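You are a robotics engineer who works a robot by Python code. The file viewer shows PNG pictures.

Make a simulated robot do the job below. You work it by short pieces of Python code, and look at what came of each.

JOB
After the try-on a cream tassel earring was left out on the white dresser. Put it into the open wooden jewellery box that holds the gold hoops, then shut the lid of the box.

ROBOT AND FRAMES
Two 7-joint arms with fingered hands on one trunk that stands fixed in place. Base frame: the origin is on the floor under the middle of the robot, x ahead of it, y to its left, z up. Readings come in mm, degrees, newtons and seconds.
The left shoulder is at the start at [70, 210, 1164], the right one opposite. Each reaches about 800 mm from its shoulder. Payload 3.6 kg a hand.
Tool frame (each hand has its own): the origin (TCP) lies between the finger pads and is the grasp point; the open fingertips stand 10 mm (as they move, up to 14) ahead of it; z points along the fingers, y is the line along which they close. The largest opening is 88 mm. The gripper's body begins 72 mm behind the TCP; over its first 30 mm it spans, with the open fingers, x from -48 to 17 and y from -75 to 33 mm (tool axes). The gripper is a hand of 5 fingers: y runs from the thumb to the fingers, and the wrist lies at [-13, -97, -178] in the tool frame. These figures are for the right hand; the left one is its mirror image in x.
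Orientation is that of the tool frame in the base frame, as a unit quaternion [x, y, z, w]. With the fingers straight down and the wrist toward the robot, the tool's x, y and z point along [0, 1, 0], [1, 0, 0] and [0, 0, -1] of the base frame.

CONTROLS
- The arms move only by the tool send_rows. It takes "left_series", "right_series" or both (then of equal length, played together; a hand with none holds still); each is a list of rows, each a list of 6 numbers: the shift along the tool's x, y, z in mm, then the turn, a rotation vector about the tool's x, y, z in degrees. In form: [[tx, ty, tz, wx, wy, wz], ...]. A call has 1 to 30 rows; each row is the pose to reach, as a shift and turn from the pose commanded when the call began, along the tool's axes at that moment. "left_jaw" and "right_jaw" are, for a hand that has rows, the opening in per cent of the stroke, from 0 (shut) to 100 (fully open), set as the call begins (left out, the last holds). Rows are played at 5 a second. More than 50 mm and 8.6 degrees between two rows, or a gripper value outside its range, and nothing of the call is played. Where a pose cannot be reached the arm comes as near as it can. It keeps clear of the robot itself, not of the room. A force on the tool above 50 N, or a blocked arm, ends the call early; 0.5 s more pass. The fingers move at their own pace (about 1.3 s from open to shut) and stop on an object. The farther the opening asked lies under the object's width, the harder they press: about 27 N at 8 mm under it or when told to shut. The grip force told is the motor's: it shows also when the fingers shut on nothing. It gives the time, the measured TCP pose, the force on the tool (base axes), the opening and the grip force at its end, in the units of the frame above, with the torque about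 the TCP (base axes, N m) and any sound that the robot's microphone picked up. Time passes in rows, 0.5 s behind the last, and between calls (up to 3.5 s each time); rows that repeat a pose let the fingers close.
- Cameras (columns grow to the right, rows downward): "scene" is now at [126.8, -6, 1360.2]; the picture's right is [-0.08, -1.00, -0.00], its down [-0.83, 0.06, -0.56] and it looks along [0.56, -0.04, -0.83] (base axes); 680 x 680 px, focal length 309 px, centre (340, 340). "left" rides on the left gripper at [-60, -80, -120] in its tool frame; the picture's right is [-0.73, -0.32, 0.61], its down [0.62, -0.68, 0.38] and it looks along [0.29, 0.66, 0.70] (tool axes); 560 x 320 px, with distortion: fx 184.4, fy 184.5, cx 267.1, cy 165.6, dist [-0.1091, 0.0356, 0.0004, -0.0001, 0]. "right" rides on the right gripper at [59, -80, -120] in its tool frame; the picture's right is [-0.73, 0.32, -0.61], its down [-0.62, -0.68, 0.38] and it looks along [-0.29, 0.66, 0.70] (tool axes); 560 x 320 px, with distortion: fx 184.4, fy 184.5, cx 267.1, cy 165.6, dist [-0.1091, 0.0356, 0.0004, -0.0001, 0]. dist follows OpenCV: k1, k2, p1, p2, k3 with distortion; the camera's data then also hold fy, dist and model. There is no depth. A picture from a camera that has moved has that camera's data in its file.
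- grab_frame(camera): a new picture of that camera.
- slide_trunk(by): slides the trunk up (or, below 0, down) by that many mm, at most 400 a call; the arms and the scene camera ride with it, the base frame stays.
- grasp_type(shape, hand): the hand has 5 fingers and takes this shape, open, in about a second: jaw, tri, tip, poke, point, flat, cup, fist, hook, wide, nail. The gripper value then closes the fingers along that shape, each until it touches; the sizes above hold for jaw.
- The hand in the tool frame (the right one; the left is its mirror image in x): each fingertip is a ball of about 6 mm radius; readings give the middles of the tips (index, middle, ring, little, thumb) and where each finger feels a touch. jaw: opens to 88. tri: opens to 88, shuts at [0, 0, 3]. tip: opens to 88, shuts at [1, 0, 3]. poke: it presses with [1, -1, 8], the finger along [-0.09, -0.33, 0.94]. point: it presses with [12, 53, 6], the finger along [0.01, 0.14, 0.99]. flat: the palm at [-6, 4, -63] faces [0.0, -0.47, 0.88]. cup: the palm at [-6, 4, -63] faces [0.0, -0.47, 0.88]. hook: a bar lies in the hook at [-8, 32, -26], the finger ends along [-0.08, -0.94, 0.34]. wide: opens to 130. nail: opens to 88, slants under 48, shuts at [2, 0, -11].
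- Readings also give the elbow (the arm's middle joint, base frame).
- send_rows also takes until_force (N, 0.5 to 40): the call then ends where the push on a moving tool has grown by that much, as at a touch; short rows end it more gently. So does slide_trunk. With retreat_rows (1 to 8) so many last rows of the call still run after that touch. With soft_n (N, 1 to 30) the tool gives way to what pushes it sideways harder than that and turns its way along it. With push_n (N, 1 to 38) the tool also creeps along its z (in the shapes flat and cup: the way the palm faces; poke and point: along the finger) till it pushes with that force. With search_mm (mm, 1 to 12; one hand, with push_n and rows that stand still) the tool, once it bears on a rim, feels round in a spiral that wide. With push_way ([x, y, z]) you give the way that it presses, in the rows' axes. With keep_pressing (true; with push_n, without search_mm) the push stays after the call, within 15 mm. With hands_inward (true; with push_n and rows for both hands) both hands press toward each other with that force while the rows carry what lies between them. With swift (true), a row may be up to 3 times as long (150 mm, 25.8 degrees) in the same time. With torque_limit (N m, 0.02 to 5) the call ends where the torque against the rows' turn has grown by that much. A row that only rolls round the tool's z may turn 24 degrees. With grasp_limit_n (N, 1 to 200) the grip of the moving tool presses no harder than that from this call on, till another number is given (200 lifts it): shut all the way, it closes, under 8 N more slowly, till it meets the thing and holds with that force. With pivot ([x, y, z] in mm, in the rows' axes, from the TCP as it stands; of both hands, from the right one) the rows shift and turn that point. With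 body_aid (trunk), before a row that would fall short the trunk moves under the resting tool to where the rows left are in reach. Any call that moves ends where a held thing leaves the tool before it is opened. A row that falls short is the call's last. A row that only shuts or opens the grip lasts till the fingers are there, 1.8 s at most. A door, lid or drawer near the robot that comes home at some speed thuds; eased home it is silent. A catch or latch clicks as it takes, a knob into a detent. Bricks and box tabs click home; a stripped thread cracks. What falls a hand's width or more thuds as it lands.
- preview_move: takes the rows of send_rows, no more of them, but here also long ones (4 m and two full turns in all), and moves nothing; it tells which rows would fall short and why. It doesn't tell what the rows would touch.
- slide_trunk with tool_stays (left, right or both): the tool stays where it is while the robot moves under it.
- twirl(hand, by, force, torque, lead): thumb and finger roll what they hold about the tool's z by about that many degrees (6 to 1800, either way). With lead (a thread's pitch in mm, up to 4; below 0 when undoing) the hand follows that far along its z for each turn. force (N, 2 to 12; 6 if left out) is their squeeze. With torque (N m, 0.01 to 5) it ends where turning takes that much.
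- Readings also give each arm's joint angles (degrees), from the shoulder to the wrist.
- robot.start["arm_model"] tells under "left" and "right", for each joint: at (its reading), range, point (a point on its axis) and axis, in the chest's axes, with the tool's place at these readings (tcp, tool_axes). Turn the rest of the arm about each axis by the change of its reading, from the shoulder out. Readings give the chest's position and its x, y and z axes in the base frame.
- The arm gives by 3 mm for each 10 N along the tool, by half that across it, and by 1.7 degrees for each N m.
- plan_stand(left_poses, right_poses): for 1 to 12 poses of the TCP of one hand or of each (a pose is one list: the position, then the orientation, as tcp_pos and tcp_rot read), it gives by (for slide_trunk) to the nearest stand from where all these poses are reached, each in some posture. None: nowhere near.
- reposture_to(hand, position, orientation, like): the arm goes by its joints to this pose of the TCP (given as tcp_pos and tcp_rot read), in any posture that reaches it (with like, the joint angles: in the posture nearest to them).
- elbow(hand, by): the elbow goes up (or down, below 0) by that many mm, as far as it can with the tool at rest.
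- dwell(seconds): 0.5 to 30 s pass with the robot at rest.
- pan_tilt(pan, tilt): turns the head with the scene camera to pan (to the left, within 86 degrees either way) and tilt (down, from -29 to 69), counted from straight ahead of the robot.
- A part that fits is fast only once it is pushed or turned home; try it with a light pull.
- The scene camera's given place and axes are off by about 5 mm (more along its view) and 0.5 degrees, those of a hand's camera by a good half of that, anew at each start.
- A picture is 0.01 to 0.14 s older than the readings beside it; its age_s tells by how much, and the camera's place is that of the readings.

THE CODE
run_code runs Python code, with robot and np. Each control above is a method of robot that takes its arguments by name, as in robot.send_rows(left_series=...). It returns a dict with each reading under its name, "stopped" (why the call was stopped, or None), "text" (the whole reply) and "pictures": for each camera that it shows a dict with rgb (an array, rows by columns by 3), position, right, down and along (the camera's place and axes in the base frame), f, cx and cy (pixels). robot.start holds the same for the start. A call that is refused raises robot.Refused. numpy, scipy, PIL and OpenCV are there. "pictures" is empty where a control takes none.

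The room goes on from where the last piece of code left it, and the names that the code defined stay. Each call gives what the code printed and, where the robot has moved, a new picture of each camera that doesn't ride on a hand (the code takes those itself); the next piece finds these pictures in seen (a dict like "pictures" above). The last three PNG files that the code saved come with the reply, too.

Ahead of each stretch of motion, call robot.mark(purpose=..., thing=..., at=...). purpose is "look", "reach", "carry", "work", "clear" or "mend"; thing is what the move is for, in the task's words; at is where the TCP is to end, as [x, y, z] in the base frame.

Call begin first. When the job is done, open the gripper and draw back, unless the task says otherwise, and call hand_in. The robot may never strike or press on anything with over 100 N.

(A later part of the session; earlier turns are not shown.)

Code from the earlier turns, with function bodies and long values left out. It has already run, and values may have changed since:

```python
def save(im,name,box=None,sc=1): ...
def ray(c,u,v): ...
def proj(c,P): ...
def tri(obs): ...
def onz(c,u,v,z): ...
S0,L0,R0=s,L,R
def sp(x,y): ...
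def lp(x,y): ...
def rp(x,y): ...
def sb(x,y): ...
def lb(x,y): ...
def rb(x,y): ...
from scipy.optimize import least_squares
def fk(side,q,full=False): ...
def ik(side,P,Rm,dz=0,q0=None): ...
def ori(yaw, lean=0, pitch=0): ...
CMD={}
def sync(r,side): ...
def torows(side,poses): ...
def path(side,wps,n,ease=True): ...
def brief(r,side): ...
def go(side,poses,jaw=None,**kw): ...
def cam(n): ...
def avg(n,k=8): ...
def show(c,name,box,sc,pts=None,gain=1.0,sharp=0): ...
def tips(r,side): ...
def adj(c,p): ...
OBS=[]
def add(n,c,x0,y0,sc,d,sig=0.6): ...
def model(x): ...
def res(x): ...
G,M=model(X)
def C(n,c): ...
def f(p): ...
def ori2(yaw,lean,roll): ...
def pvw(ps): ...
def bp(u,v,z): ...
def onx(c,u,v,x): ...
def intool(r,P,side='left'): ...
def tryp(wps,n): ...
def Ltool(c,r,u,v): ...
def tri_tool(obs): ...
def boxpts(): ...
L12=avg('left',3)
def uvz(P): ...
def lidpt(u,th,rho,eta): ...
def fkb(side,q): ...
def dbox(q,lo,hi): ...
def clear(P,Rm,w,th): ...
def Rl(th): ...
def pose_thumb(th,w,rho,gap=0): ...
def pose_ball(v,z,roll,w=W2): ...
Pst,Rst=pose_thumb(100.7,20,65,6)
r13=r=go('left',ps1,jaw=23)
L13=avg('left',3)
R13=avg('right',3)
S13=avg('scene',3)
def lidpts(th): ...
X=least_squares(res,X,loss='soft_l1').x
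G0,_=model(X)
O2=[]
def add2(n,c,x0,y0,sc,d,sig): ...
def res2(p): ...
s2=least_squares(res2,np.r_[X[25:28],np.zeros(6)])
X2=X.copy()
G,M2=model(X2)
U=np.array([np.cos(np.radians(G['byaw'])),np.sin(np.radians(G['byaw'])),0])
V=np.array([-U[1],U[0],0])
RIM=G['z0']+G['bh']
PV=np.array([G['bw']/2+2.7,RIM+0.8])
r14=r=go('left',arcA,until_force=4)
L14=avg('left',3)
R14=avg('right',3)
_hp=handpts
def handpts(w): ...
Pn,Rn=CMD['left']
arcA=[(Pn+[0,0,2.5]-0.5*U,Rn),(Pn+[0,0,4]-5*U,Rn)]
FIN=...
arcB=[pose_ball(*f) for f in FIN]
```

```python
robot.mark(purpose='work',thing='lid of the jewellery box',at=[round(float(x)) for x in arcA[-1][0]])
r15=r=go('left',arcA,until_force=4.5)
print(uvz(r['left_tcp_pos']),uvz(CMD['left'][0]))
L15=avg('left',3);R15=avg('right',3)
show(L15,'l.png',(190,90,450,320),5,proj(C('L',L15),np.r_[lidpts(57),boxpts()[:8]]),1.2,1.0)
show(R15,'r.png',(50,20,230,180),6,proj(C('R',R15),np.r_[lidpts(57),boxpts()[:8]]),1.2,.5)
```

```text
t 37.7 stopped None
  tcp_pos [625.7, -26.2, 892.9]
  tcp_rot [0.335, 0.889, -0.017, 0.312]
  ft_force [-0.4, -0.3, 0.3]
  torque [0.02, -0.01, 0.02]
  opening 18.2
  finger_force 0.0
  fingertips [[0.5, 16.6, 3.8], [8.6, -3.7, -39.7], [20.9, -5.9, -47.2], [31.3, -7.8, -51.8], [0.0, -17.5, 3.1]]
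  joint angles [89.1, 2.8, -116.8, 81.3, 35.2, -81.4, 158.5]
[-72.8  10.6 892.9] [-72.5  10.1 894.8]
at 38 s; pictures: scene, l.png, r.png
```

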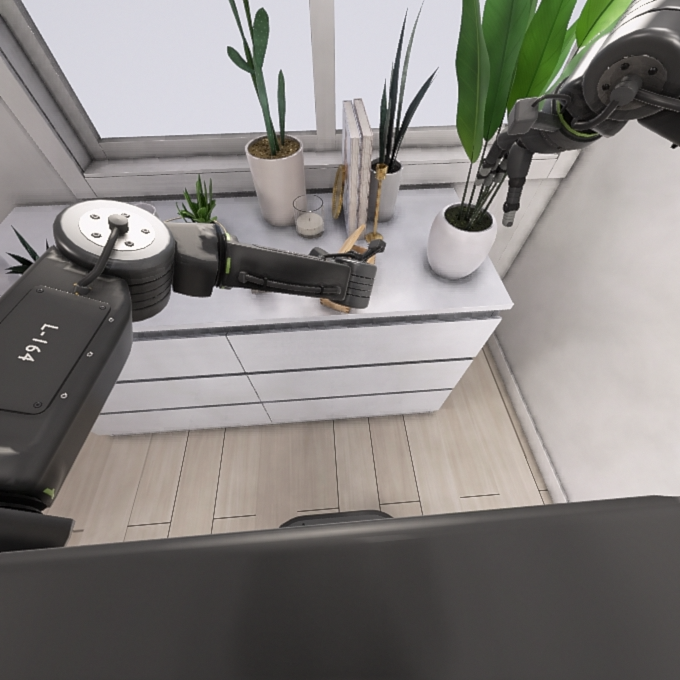

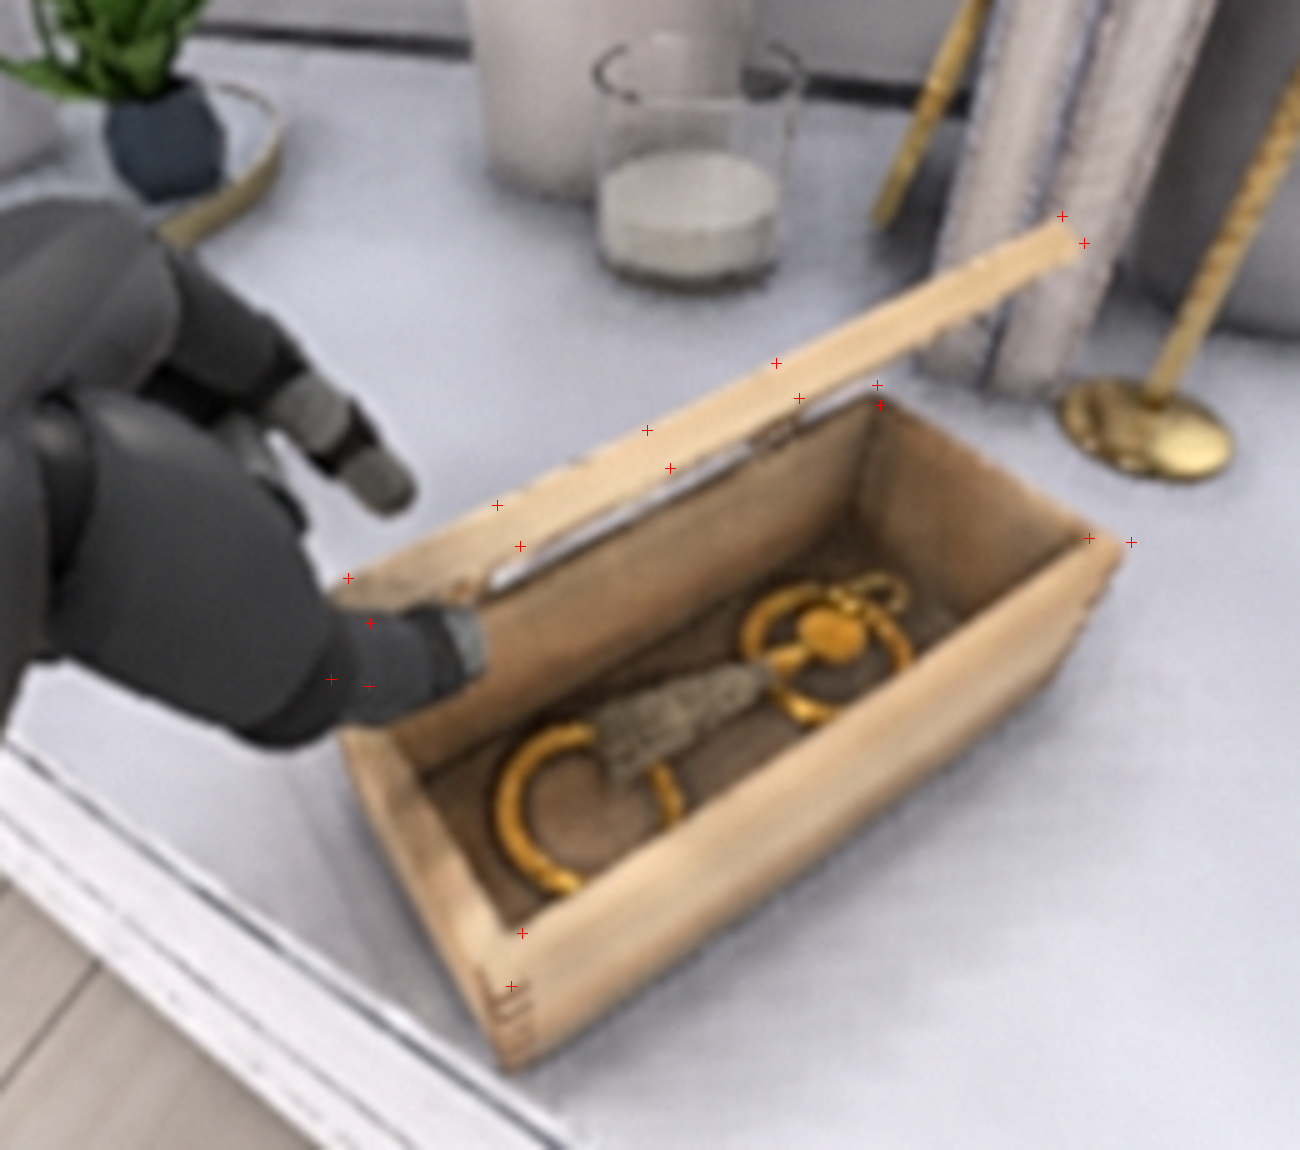

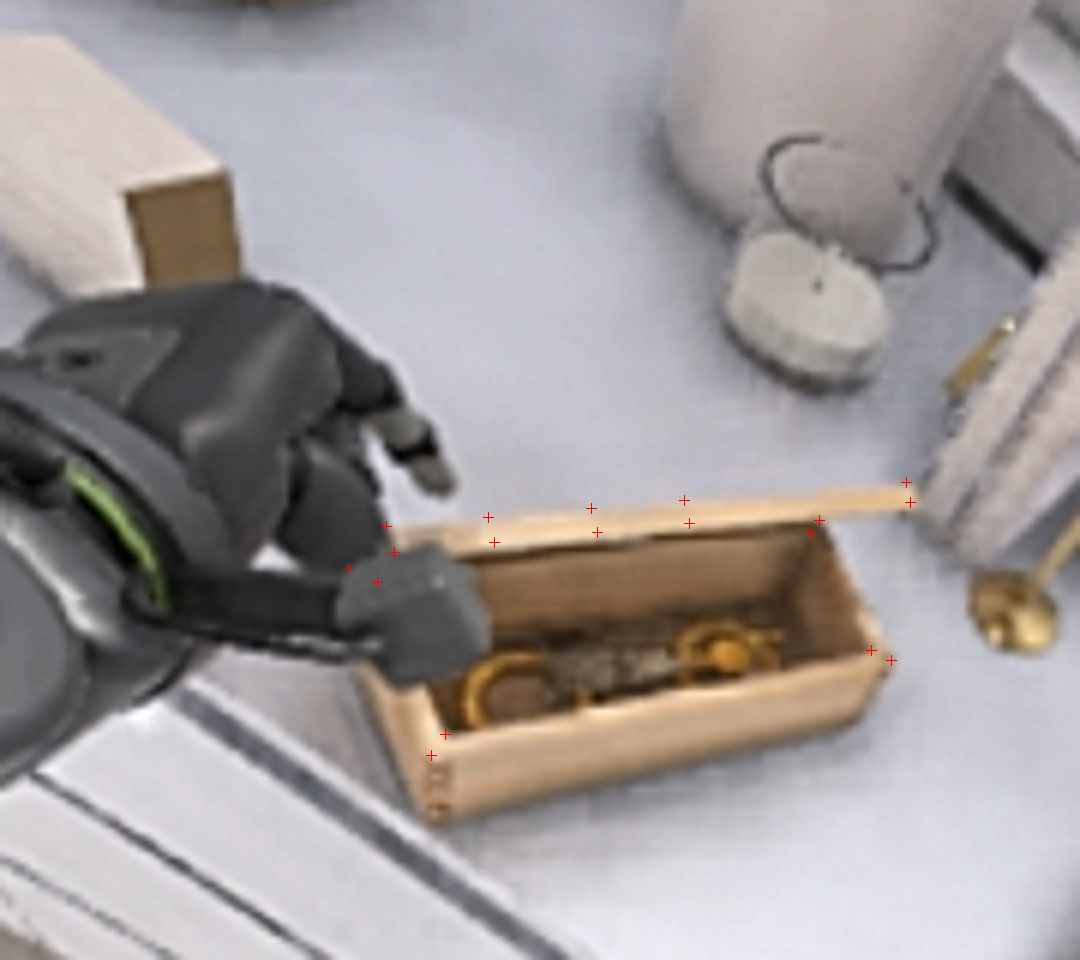

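```python
FIN=[(-11,885,11),(-16,879.5,12.5),(-21,873.5,14),(-26,867,15.5),(-30.5,860.5,17),(-34,855,18),(-36.8,851,19),(-38.8,848,20),(-40.3,845.8,20),(-41.5,844.3,20),(-42.5,843.1,20),(-43.3,842.2,20),(-44.0,841.5,20),(-44.7,841,20),(-45.4,840.6,20),(-46.2,840.4,20),(-47.2,840.4,20),(-48.5,840.6,20),(-50.5,841,20)]
arcB=[]
for v,z,ro in FIN:
    P,Rm=pose_ball(v,z,ro,40)
    th=[t for t in np.arange(75,-.1,-.25) if clear(P,Rm,40,t)['thumb']<0];th=th[0] if th else 0
    c=clear(P,Rm,40,th);print(v,z,'lid',th,{k:round(float(c[k]),1) for k in ('index','thumb_box','curl')})
    arcB.append((P+[0,0,1.5],Rm))
t=pvw(arcB);print(t)
if t.startswith('every'):
    robot.mark(purpose='work',thing='lid of the jewellery box',at=[round(float(x)) for x in arcB[-1][0]])
    r16=r=go('left',arcB,jaw=42,until_force=3.5)
    print([l for l in r['text'].split('\n') if not l.startswith(('left_','right_'))])
    print(uvz(r['left_tcp_pos']),uvz(CMD['left'][0]),uvz(tips(r,'left')[4]))
    L16=avg('left',3);R16=avg('right',3)
    show(L16,'l.png',(190,60,490,320),4,proj(C('L',L16),lidpts(0)),1.2,1.0)
    show(R16,'r.png',(50,20,230,180),6,proj(C('R',R16),lidpts(0)),1.2,.5)
```

```text
-11 885 lid 53.0 {'index': 23.1, 'thumb_box': 42.4, 'curl': 16.3}
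-16 879.5 lid 47.5 {'index': 20.7, 'thumb_box': 36.9, 'curl': 15.5}
-21 873.5 lid 41.75 {'index': 17.8, 'thumb_box': 30.9, 'curl': 14.3}
-26 867 lid 35.25 {'index': 14.8, 'thumb_box': 24.4, 'curl': 13.4}
-30.5 860.5 lid 28.75 {'index': 12.0, 'thumb_box': 17.9, 'curl': 12.7}
-34 855 lid 23.0 {'index': 9.8, 'thumb_box': 12.4, 'curl': 12.4}
-36.8 851 lid 18.25 {'index': 8.7, 'thumb_box': 8.4, 'curl': 12.8}
-38.8 848 lid 14.25 {'index': 8.4, 'thumb_box': 5.7, 'curl': 13.6}
-40.3 845.8 lid 11.25 {'index': 7.8, 'thumb_box': 4.0, 'curl': 14.2}
-41.5 844.3 lid 8.75 {'index': 7.7, 'thumb_box': 3.3, 'curl': 15.0}
-42.5 843.1 lid 6.75 {'index': 7.6, 'thumb_box': 2.9, 'curl': 15.6}
-43.3 842.2 lid 4.25 {'index': 8.1, 'thumb_box': 2.9, 'curl': 17.1}
-44.0 841.5 lid 0 {'index': 10.0, 'thumb_box': 3.0, 'curl': 20.4}
-44.7 841 lid 0 {'index': 9.5, 'thumb_box': 3.3, 'curl': 19.9}
-45.4 840.6 lid 0 {'index': 9.1, 'thumb_box': 3.8, 'curl': 19.5}
-46.2 840.4 lid 0 {'index': 8.9, 'thumb_box': 4.4, 'curl': 19.3}
-47.2 840.4 lid 0 {'index': 8.9, 'thumb_box': 5.4, 'curl': 19.3}
-48.5 840.6 lid 0 {'index': 9.1, 'thumb_box': 6.6, 'curl': 19.5}
-50.5 841 lid 0 {'index': 9.5, 'thumb_box': 8.7, 'curl': 19.9}
every row is in reach
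t 41.1 stopped stopped in row 12 (left hand): the force on the tool changed by as much as was asked; the commanded pose now lies on the row's line, as far along as the tool got
  tcp_pos [614.1, -50.5, 854.9]
  tcp_rot [0.358, 0.869, 0.064, 0.335]
  ft_force [0.4, 0.4, 2.4]
  torque [-0.04, 0.01, 0.0]
  opening 37.2
  finger_force 0.0
  fingertips [[0.4, 24.1, 3.2], [6.8, -2.9, -40.1], [20.9, -5.9, -47.2], [31.3, -7.8, -51.8], [-1.4, -23.2, 2.9]]
  joint angles [89.8, -13.0, -135.1, 71.6, 41.2, -81.1, 168.4]
  left_touch [None, None, None, None, [4.6, -25.1, 8.0]]
['time_s: 41.1', "left joints allow a turn about the tool's z of: [140.0, -10.0]", 'trunk travel left (down, up): [-701.0, 239.0]', 'chest position: [3.0, -2.2, 1163.8]', 'chest axes: [[1.0, 0.0, -0.0025], [0.0, 1.0, 0.0013], [0.0025, -0.0013, 1.0]]', 'head pan, tilt: [-4.3, 55.8]', "stopped in row 12 (left hand): the force on the tool changed by as much as was asked; the commanded pose now lies on the row's line, as far along as the tool got"]
[-71.3 -16.2 854.9] [-71.3 -16.2 854.9] [-72.  -37.6 845.3]
at 41 s; pictures: scene, l.png, r.png
```

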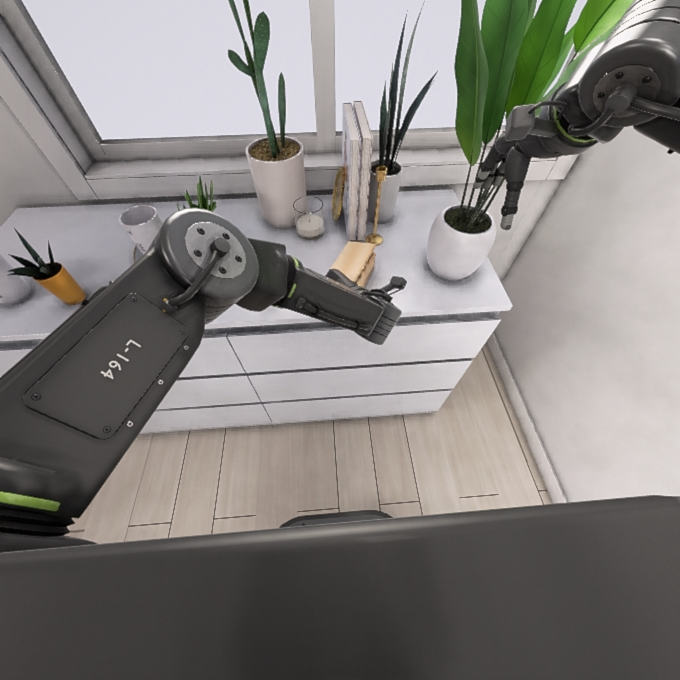

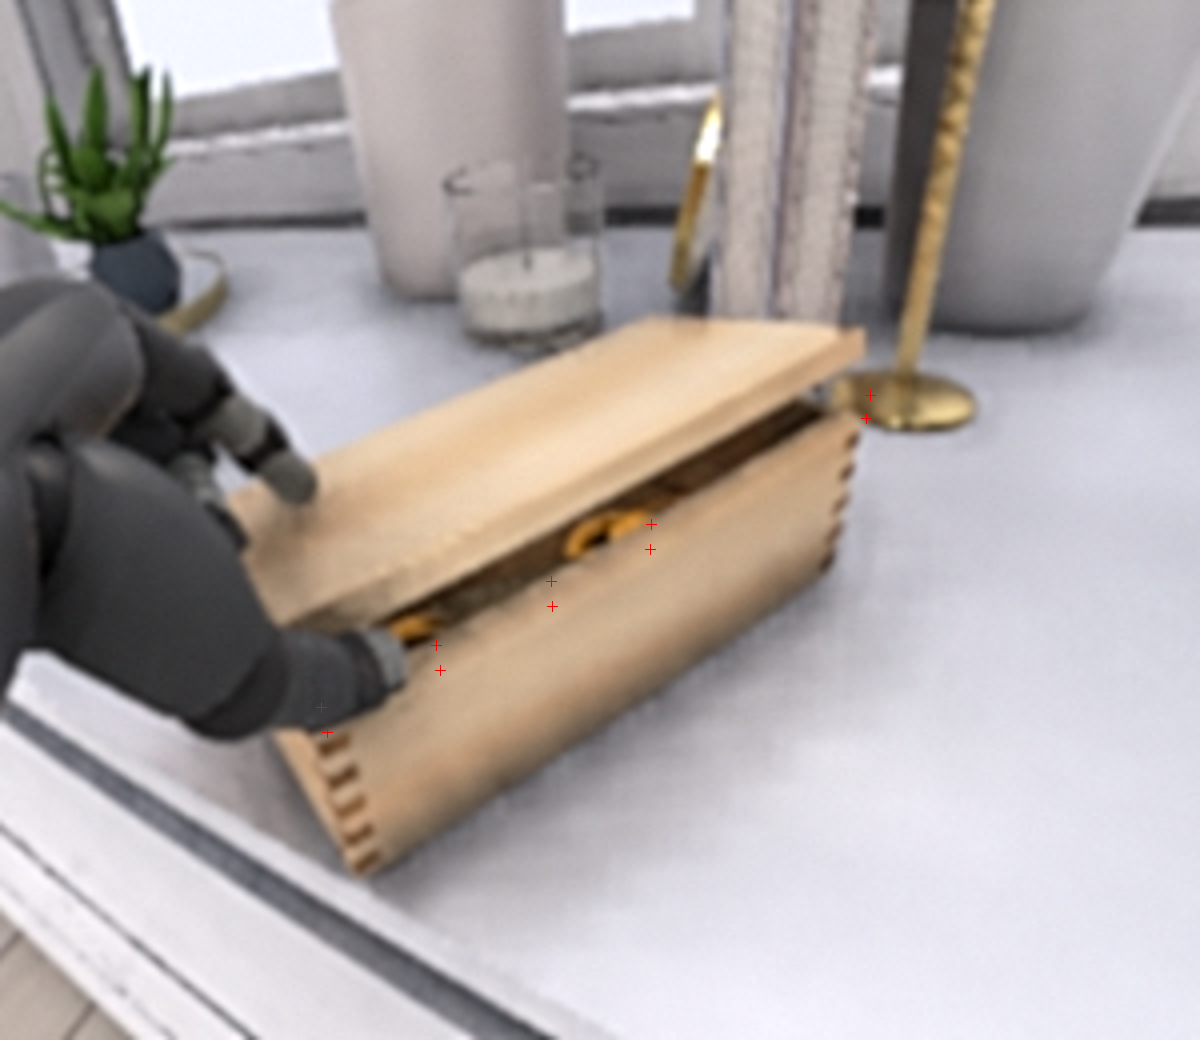

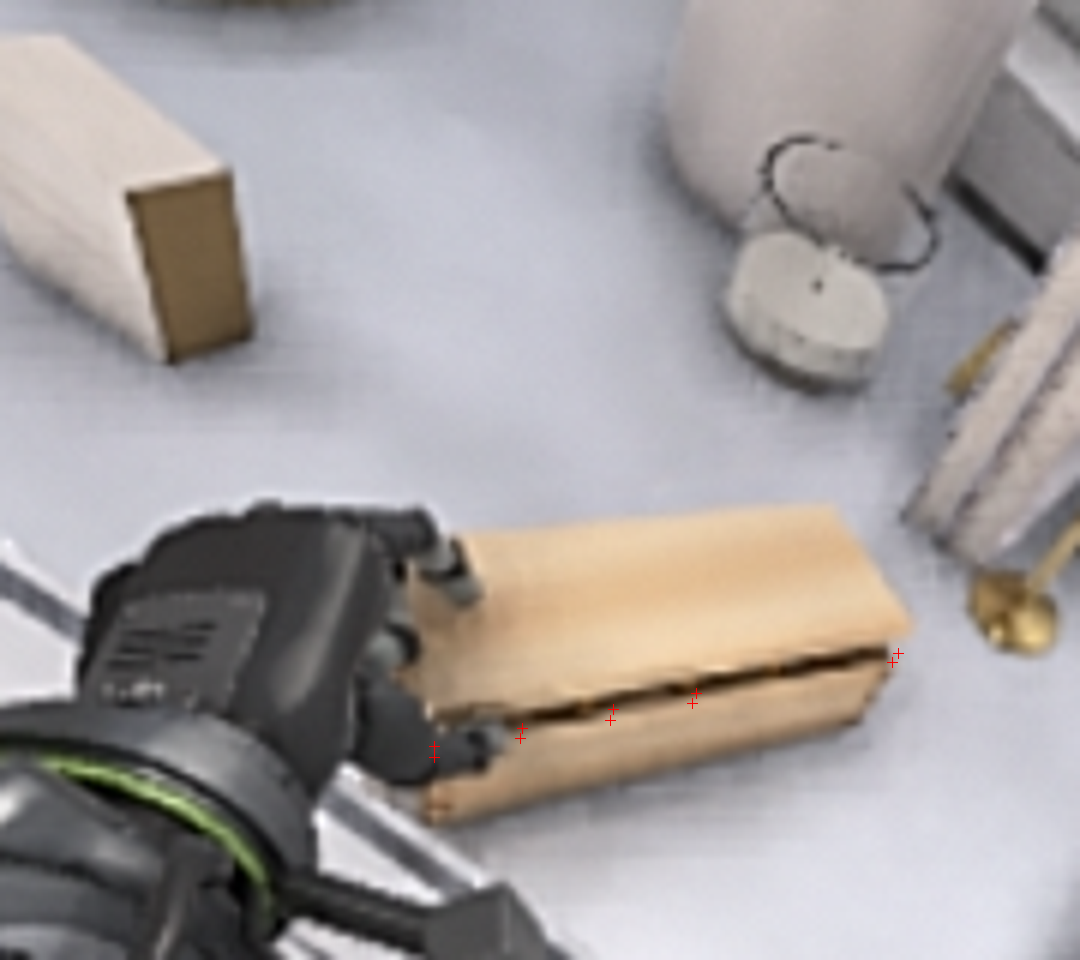

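```python
Pn,Rn=CMD['left'];print('contact',uvz(Pn+Rn@[4.6,-25.1,8]))
D=[(-0.5,1.0),(-1.8,1.0),(-3.2,0.6),(-4.4,-0.2),(-5.4,-1.2),(-6.2,-2.1),(-6.9,-2.8),(-7.6,-3.3),(-8.3,-3.6),(-9.1,-3.7),(-10,-3.7),(-11.2,-3.6),(-13,-3.2),(-15,-2.5)]
ps=[(Pn+dv*V+[0,0,dz],Rn) for dv,dz in D]
t=pvw(ps);print(t)
if t.startswith('every'):
    robot.mark(purpose='work',thing='lid of the jewellery box',at=[round(float(x)) for x in ps[-1][0]])
    r17=r=go('left',ps,until_force=5)
    print([l for l in r['text'].split('\n') if not l.startswith(('left_','right_'))])
    print(uvz(r['left_tcp_pos']),uvz(tips(r,'left')[4]))
    L17=avg('left',3);R17=avg('right',3)
    show(L17,'l.png',(190,60,490,320),4,None,1.2,1.0)
    show(R17,'r.png',(50,20,230,180),6,proj(C('R',R17),lidpts(0)),1.2,.5)
```

```text
contact [-73.8 -36.4 837.5]
every row is in reach
t 44.3 stopped None
  tcp_pos [606.7, -63.7, 852.7]
  tcp_rot [0.358, 0.869, 0.064, 0.335]
  ft_force [0.1, -0.2, -0.2]
  torque [-0.04, -0.02, 0.01]
  opening 38.1
  finger_force 0.0
  fingertips [[0.4, 24.1, 3.2], [6.8, -2.9, -40.1], [20.9, -5.9, -47.2], [31.3, -7.8, -51.8], [-0.3, -26.1, 3.0]]
  joint angles [89.1, -15.3, -135.7, 70.1, 42.4, -81.6, 168.9]
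  heard thud
['time_s: 44.3', "left joints allow a turn about the tool's z of: [360.0, 0.0]", 'trunk travel left (down, up): [-701.0, 239.0]', 'chest position: [3.4, -2.6, 1164.3]', 'chest axes: [[1.0, 0.0, -0.0029], [0.0, 1.0, 0.0017], [0.0029, -0.0017, 1.0]]', 'head pan, tilt: [-4.3, 55.8]', 'heard: thud']
[-71.4 -31.4 852.7] [-73.4 -55.  841.4]
at 44 s; pictures: scene, l.png, r.png
```

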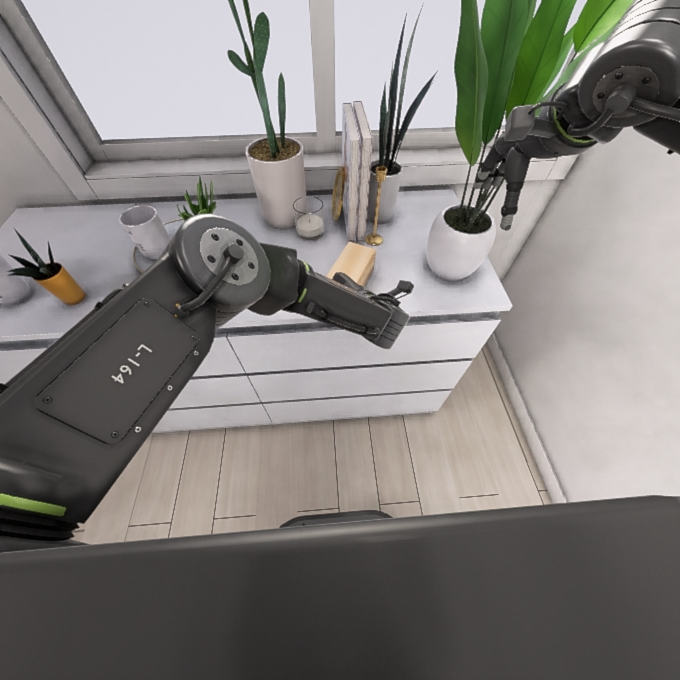

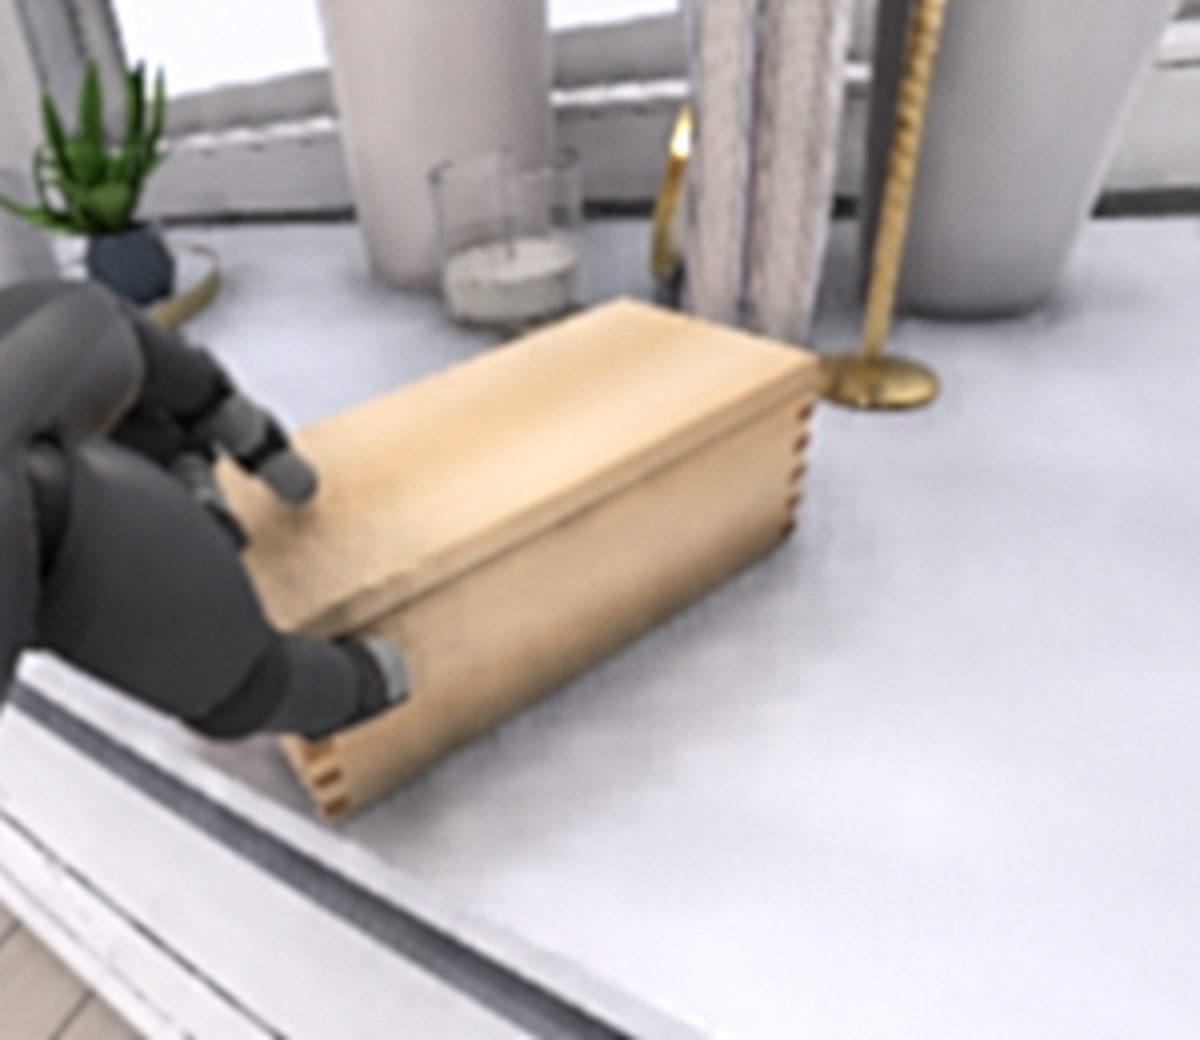

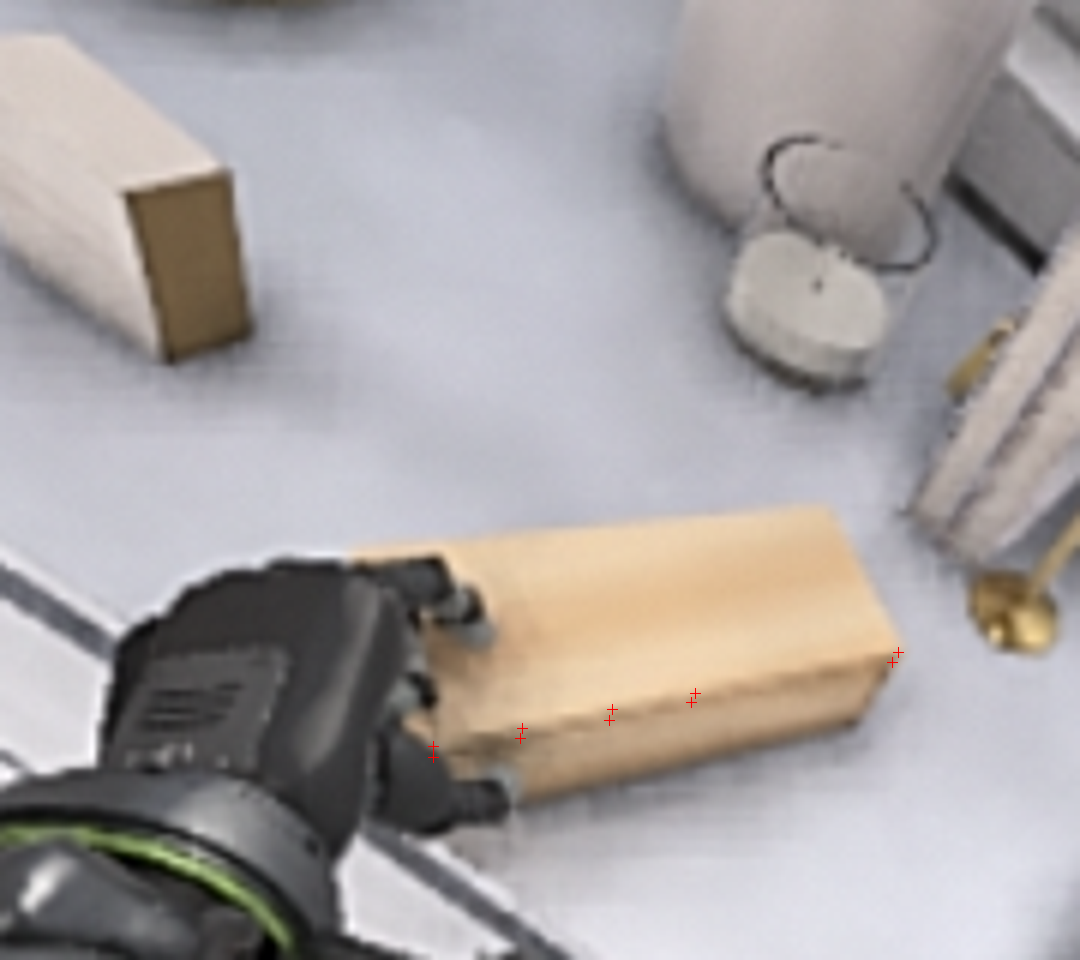

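```python
Pn,Rn=CMD['left']
ps=path('left',[(Pn+[0,14,35],ori2(49,33,11)),([595,40,950],ori2(30,25,3)),([550,190,1010],ori2(5,12,8))],16)
t=pvw(ps);print(t)
if t.startswith('every'):
    robot.mark(purpose='clear',thing='lid of the jewellery box',at=[550,190,1010])
    r18=r=go('left',ps,jaw=100)
    S18=avg('scene',3);R18=avg('right',3);L18=avg('left',3)
    a=np.concatenate([S0['rgb'][140:340,0:520],S18['rgb'][140:340,0:520].astype(np.uint8)],0);save(a,'z.png',sc=2.5)
    show(R18,'r.png',(20,10,240,180),5,None,1.2,.5)
    show(L18,'l.png',(230,30,500,260),4,None,1.2,.8)
```

```text
every row is in reach
t 48.0 stopped None
  tcp_pos [549.8, 191.1, 1009.2]
  tcp_rot [0.676, 0.726, -0.02, 0.126]
  ft_force [0.7, -0.6, -0.4]
  torque [0.04, 0.0, -0.03]
  opening 81.9
  finger_force 0.0
  fingertips [[-0.4, 46.2, 3.4], [6.8, -2.9, -40.1], [20.9, -5.9, -47.2], [31.3, -7.8, -51.8], [0.0, -50.0, 0.9]]
  joint angles [118.4, 56.0, -123.8, 119.1, 53.3, -49.6, 88.5]
at 49 s; pictures: scene, z.png, r.png, l.png
```

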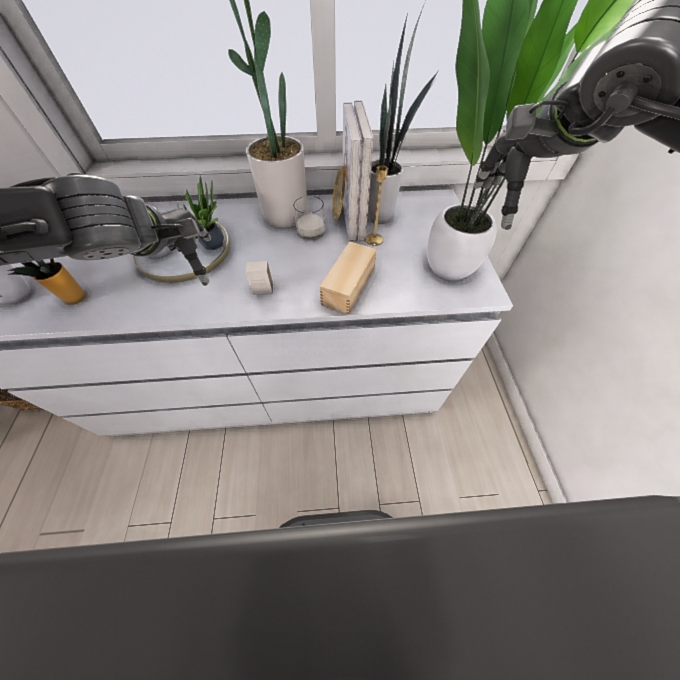

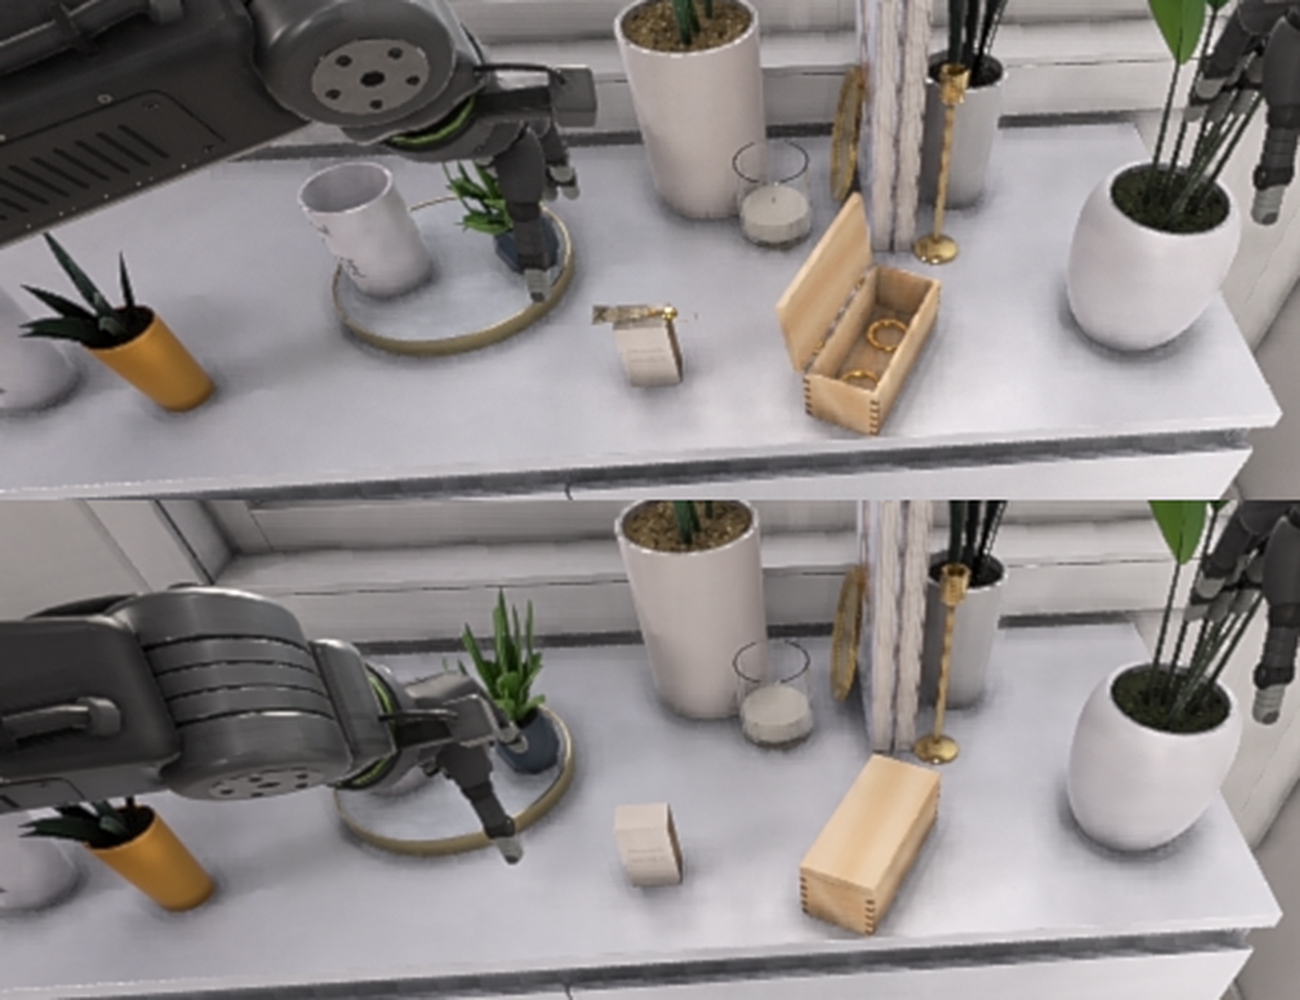

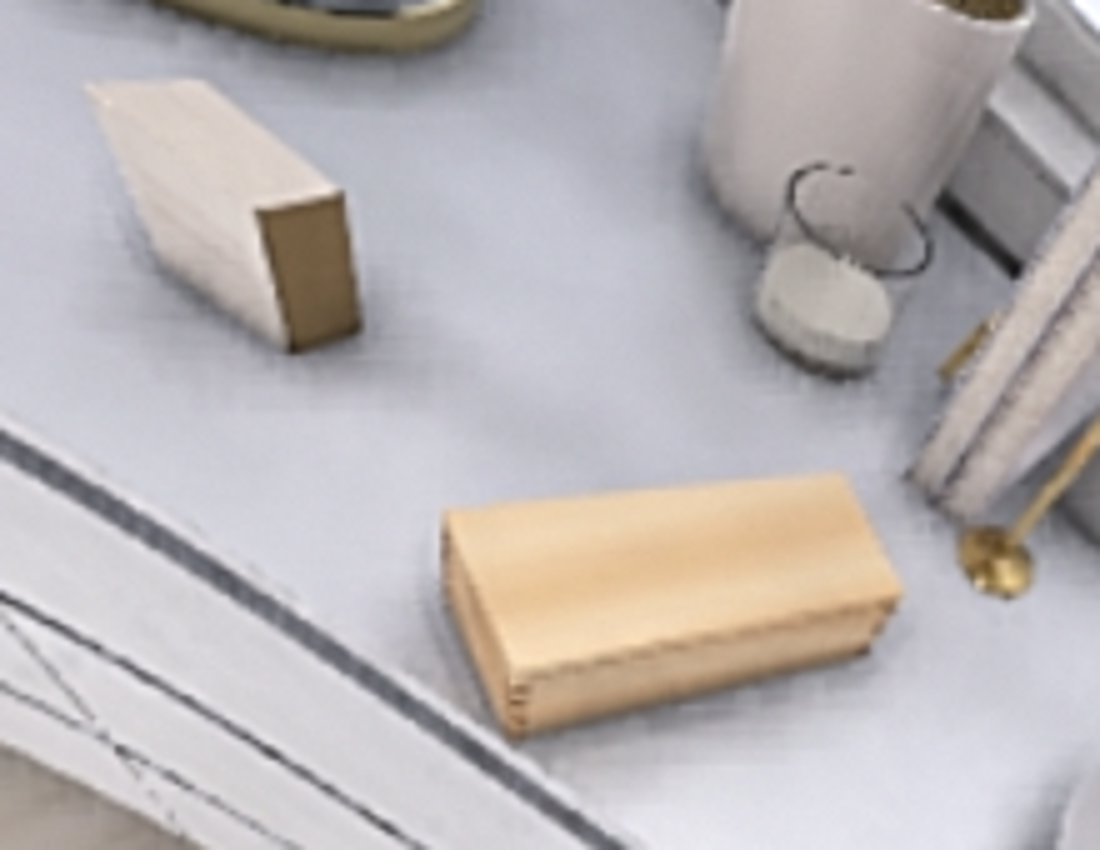

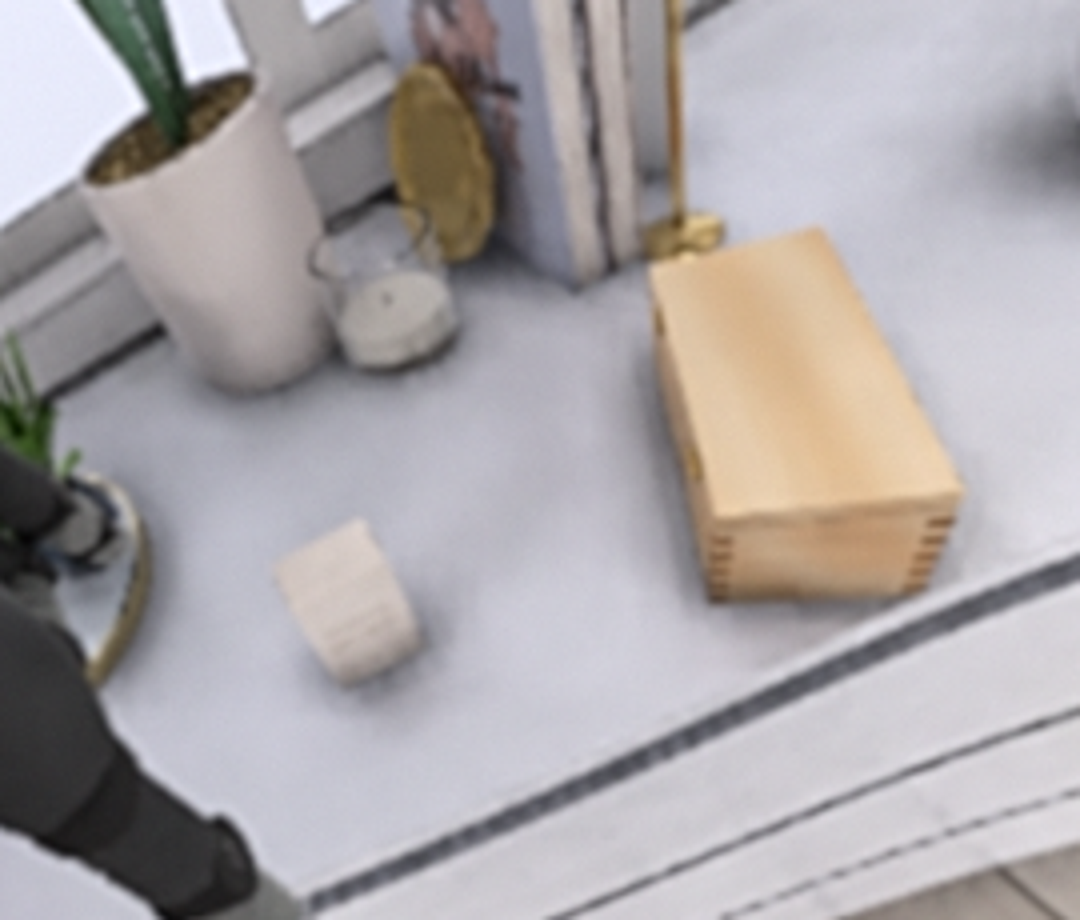

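Request:
hand_in()

```text
Handed in.
```

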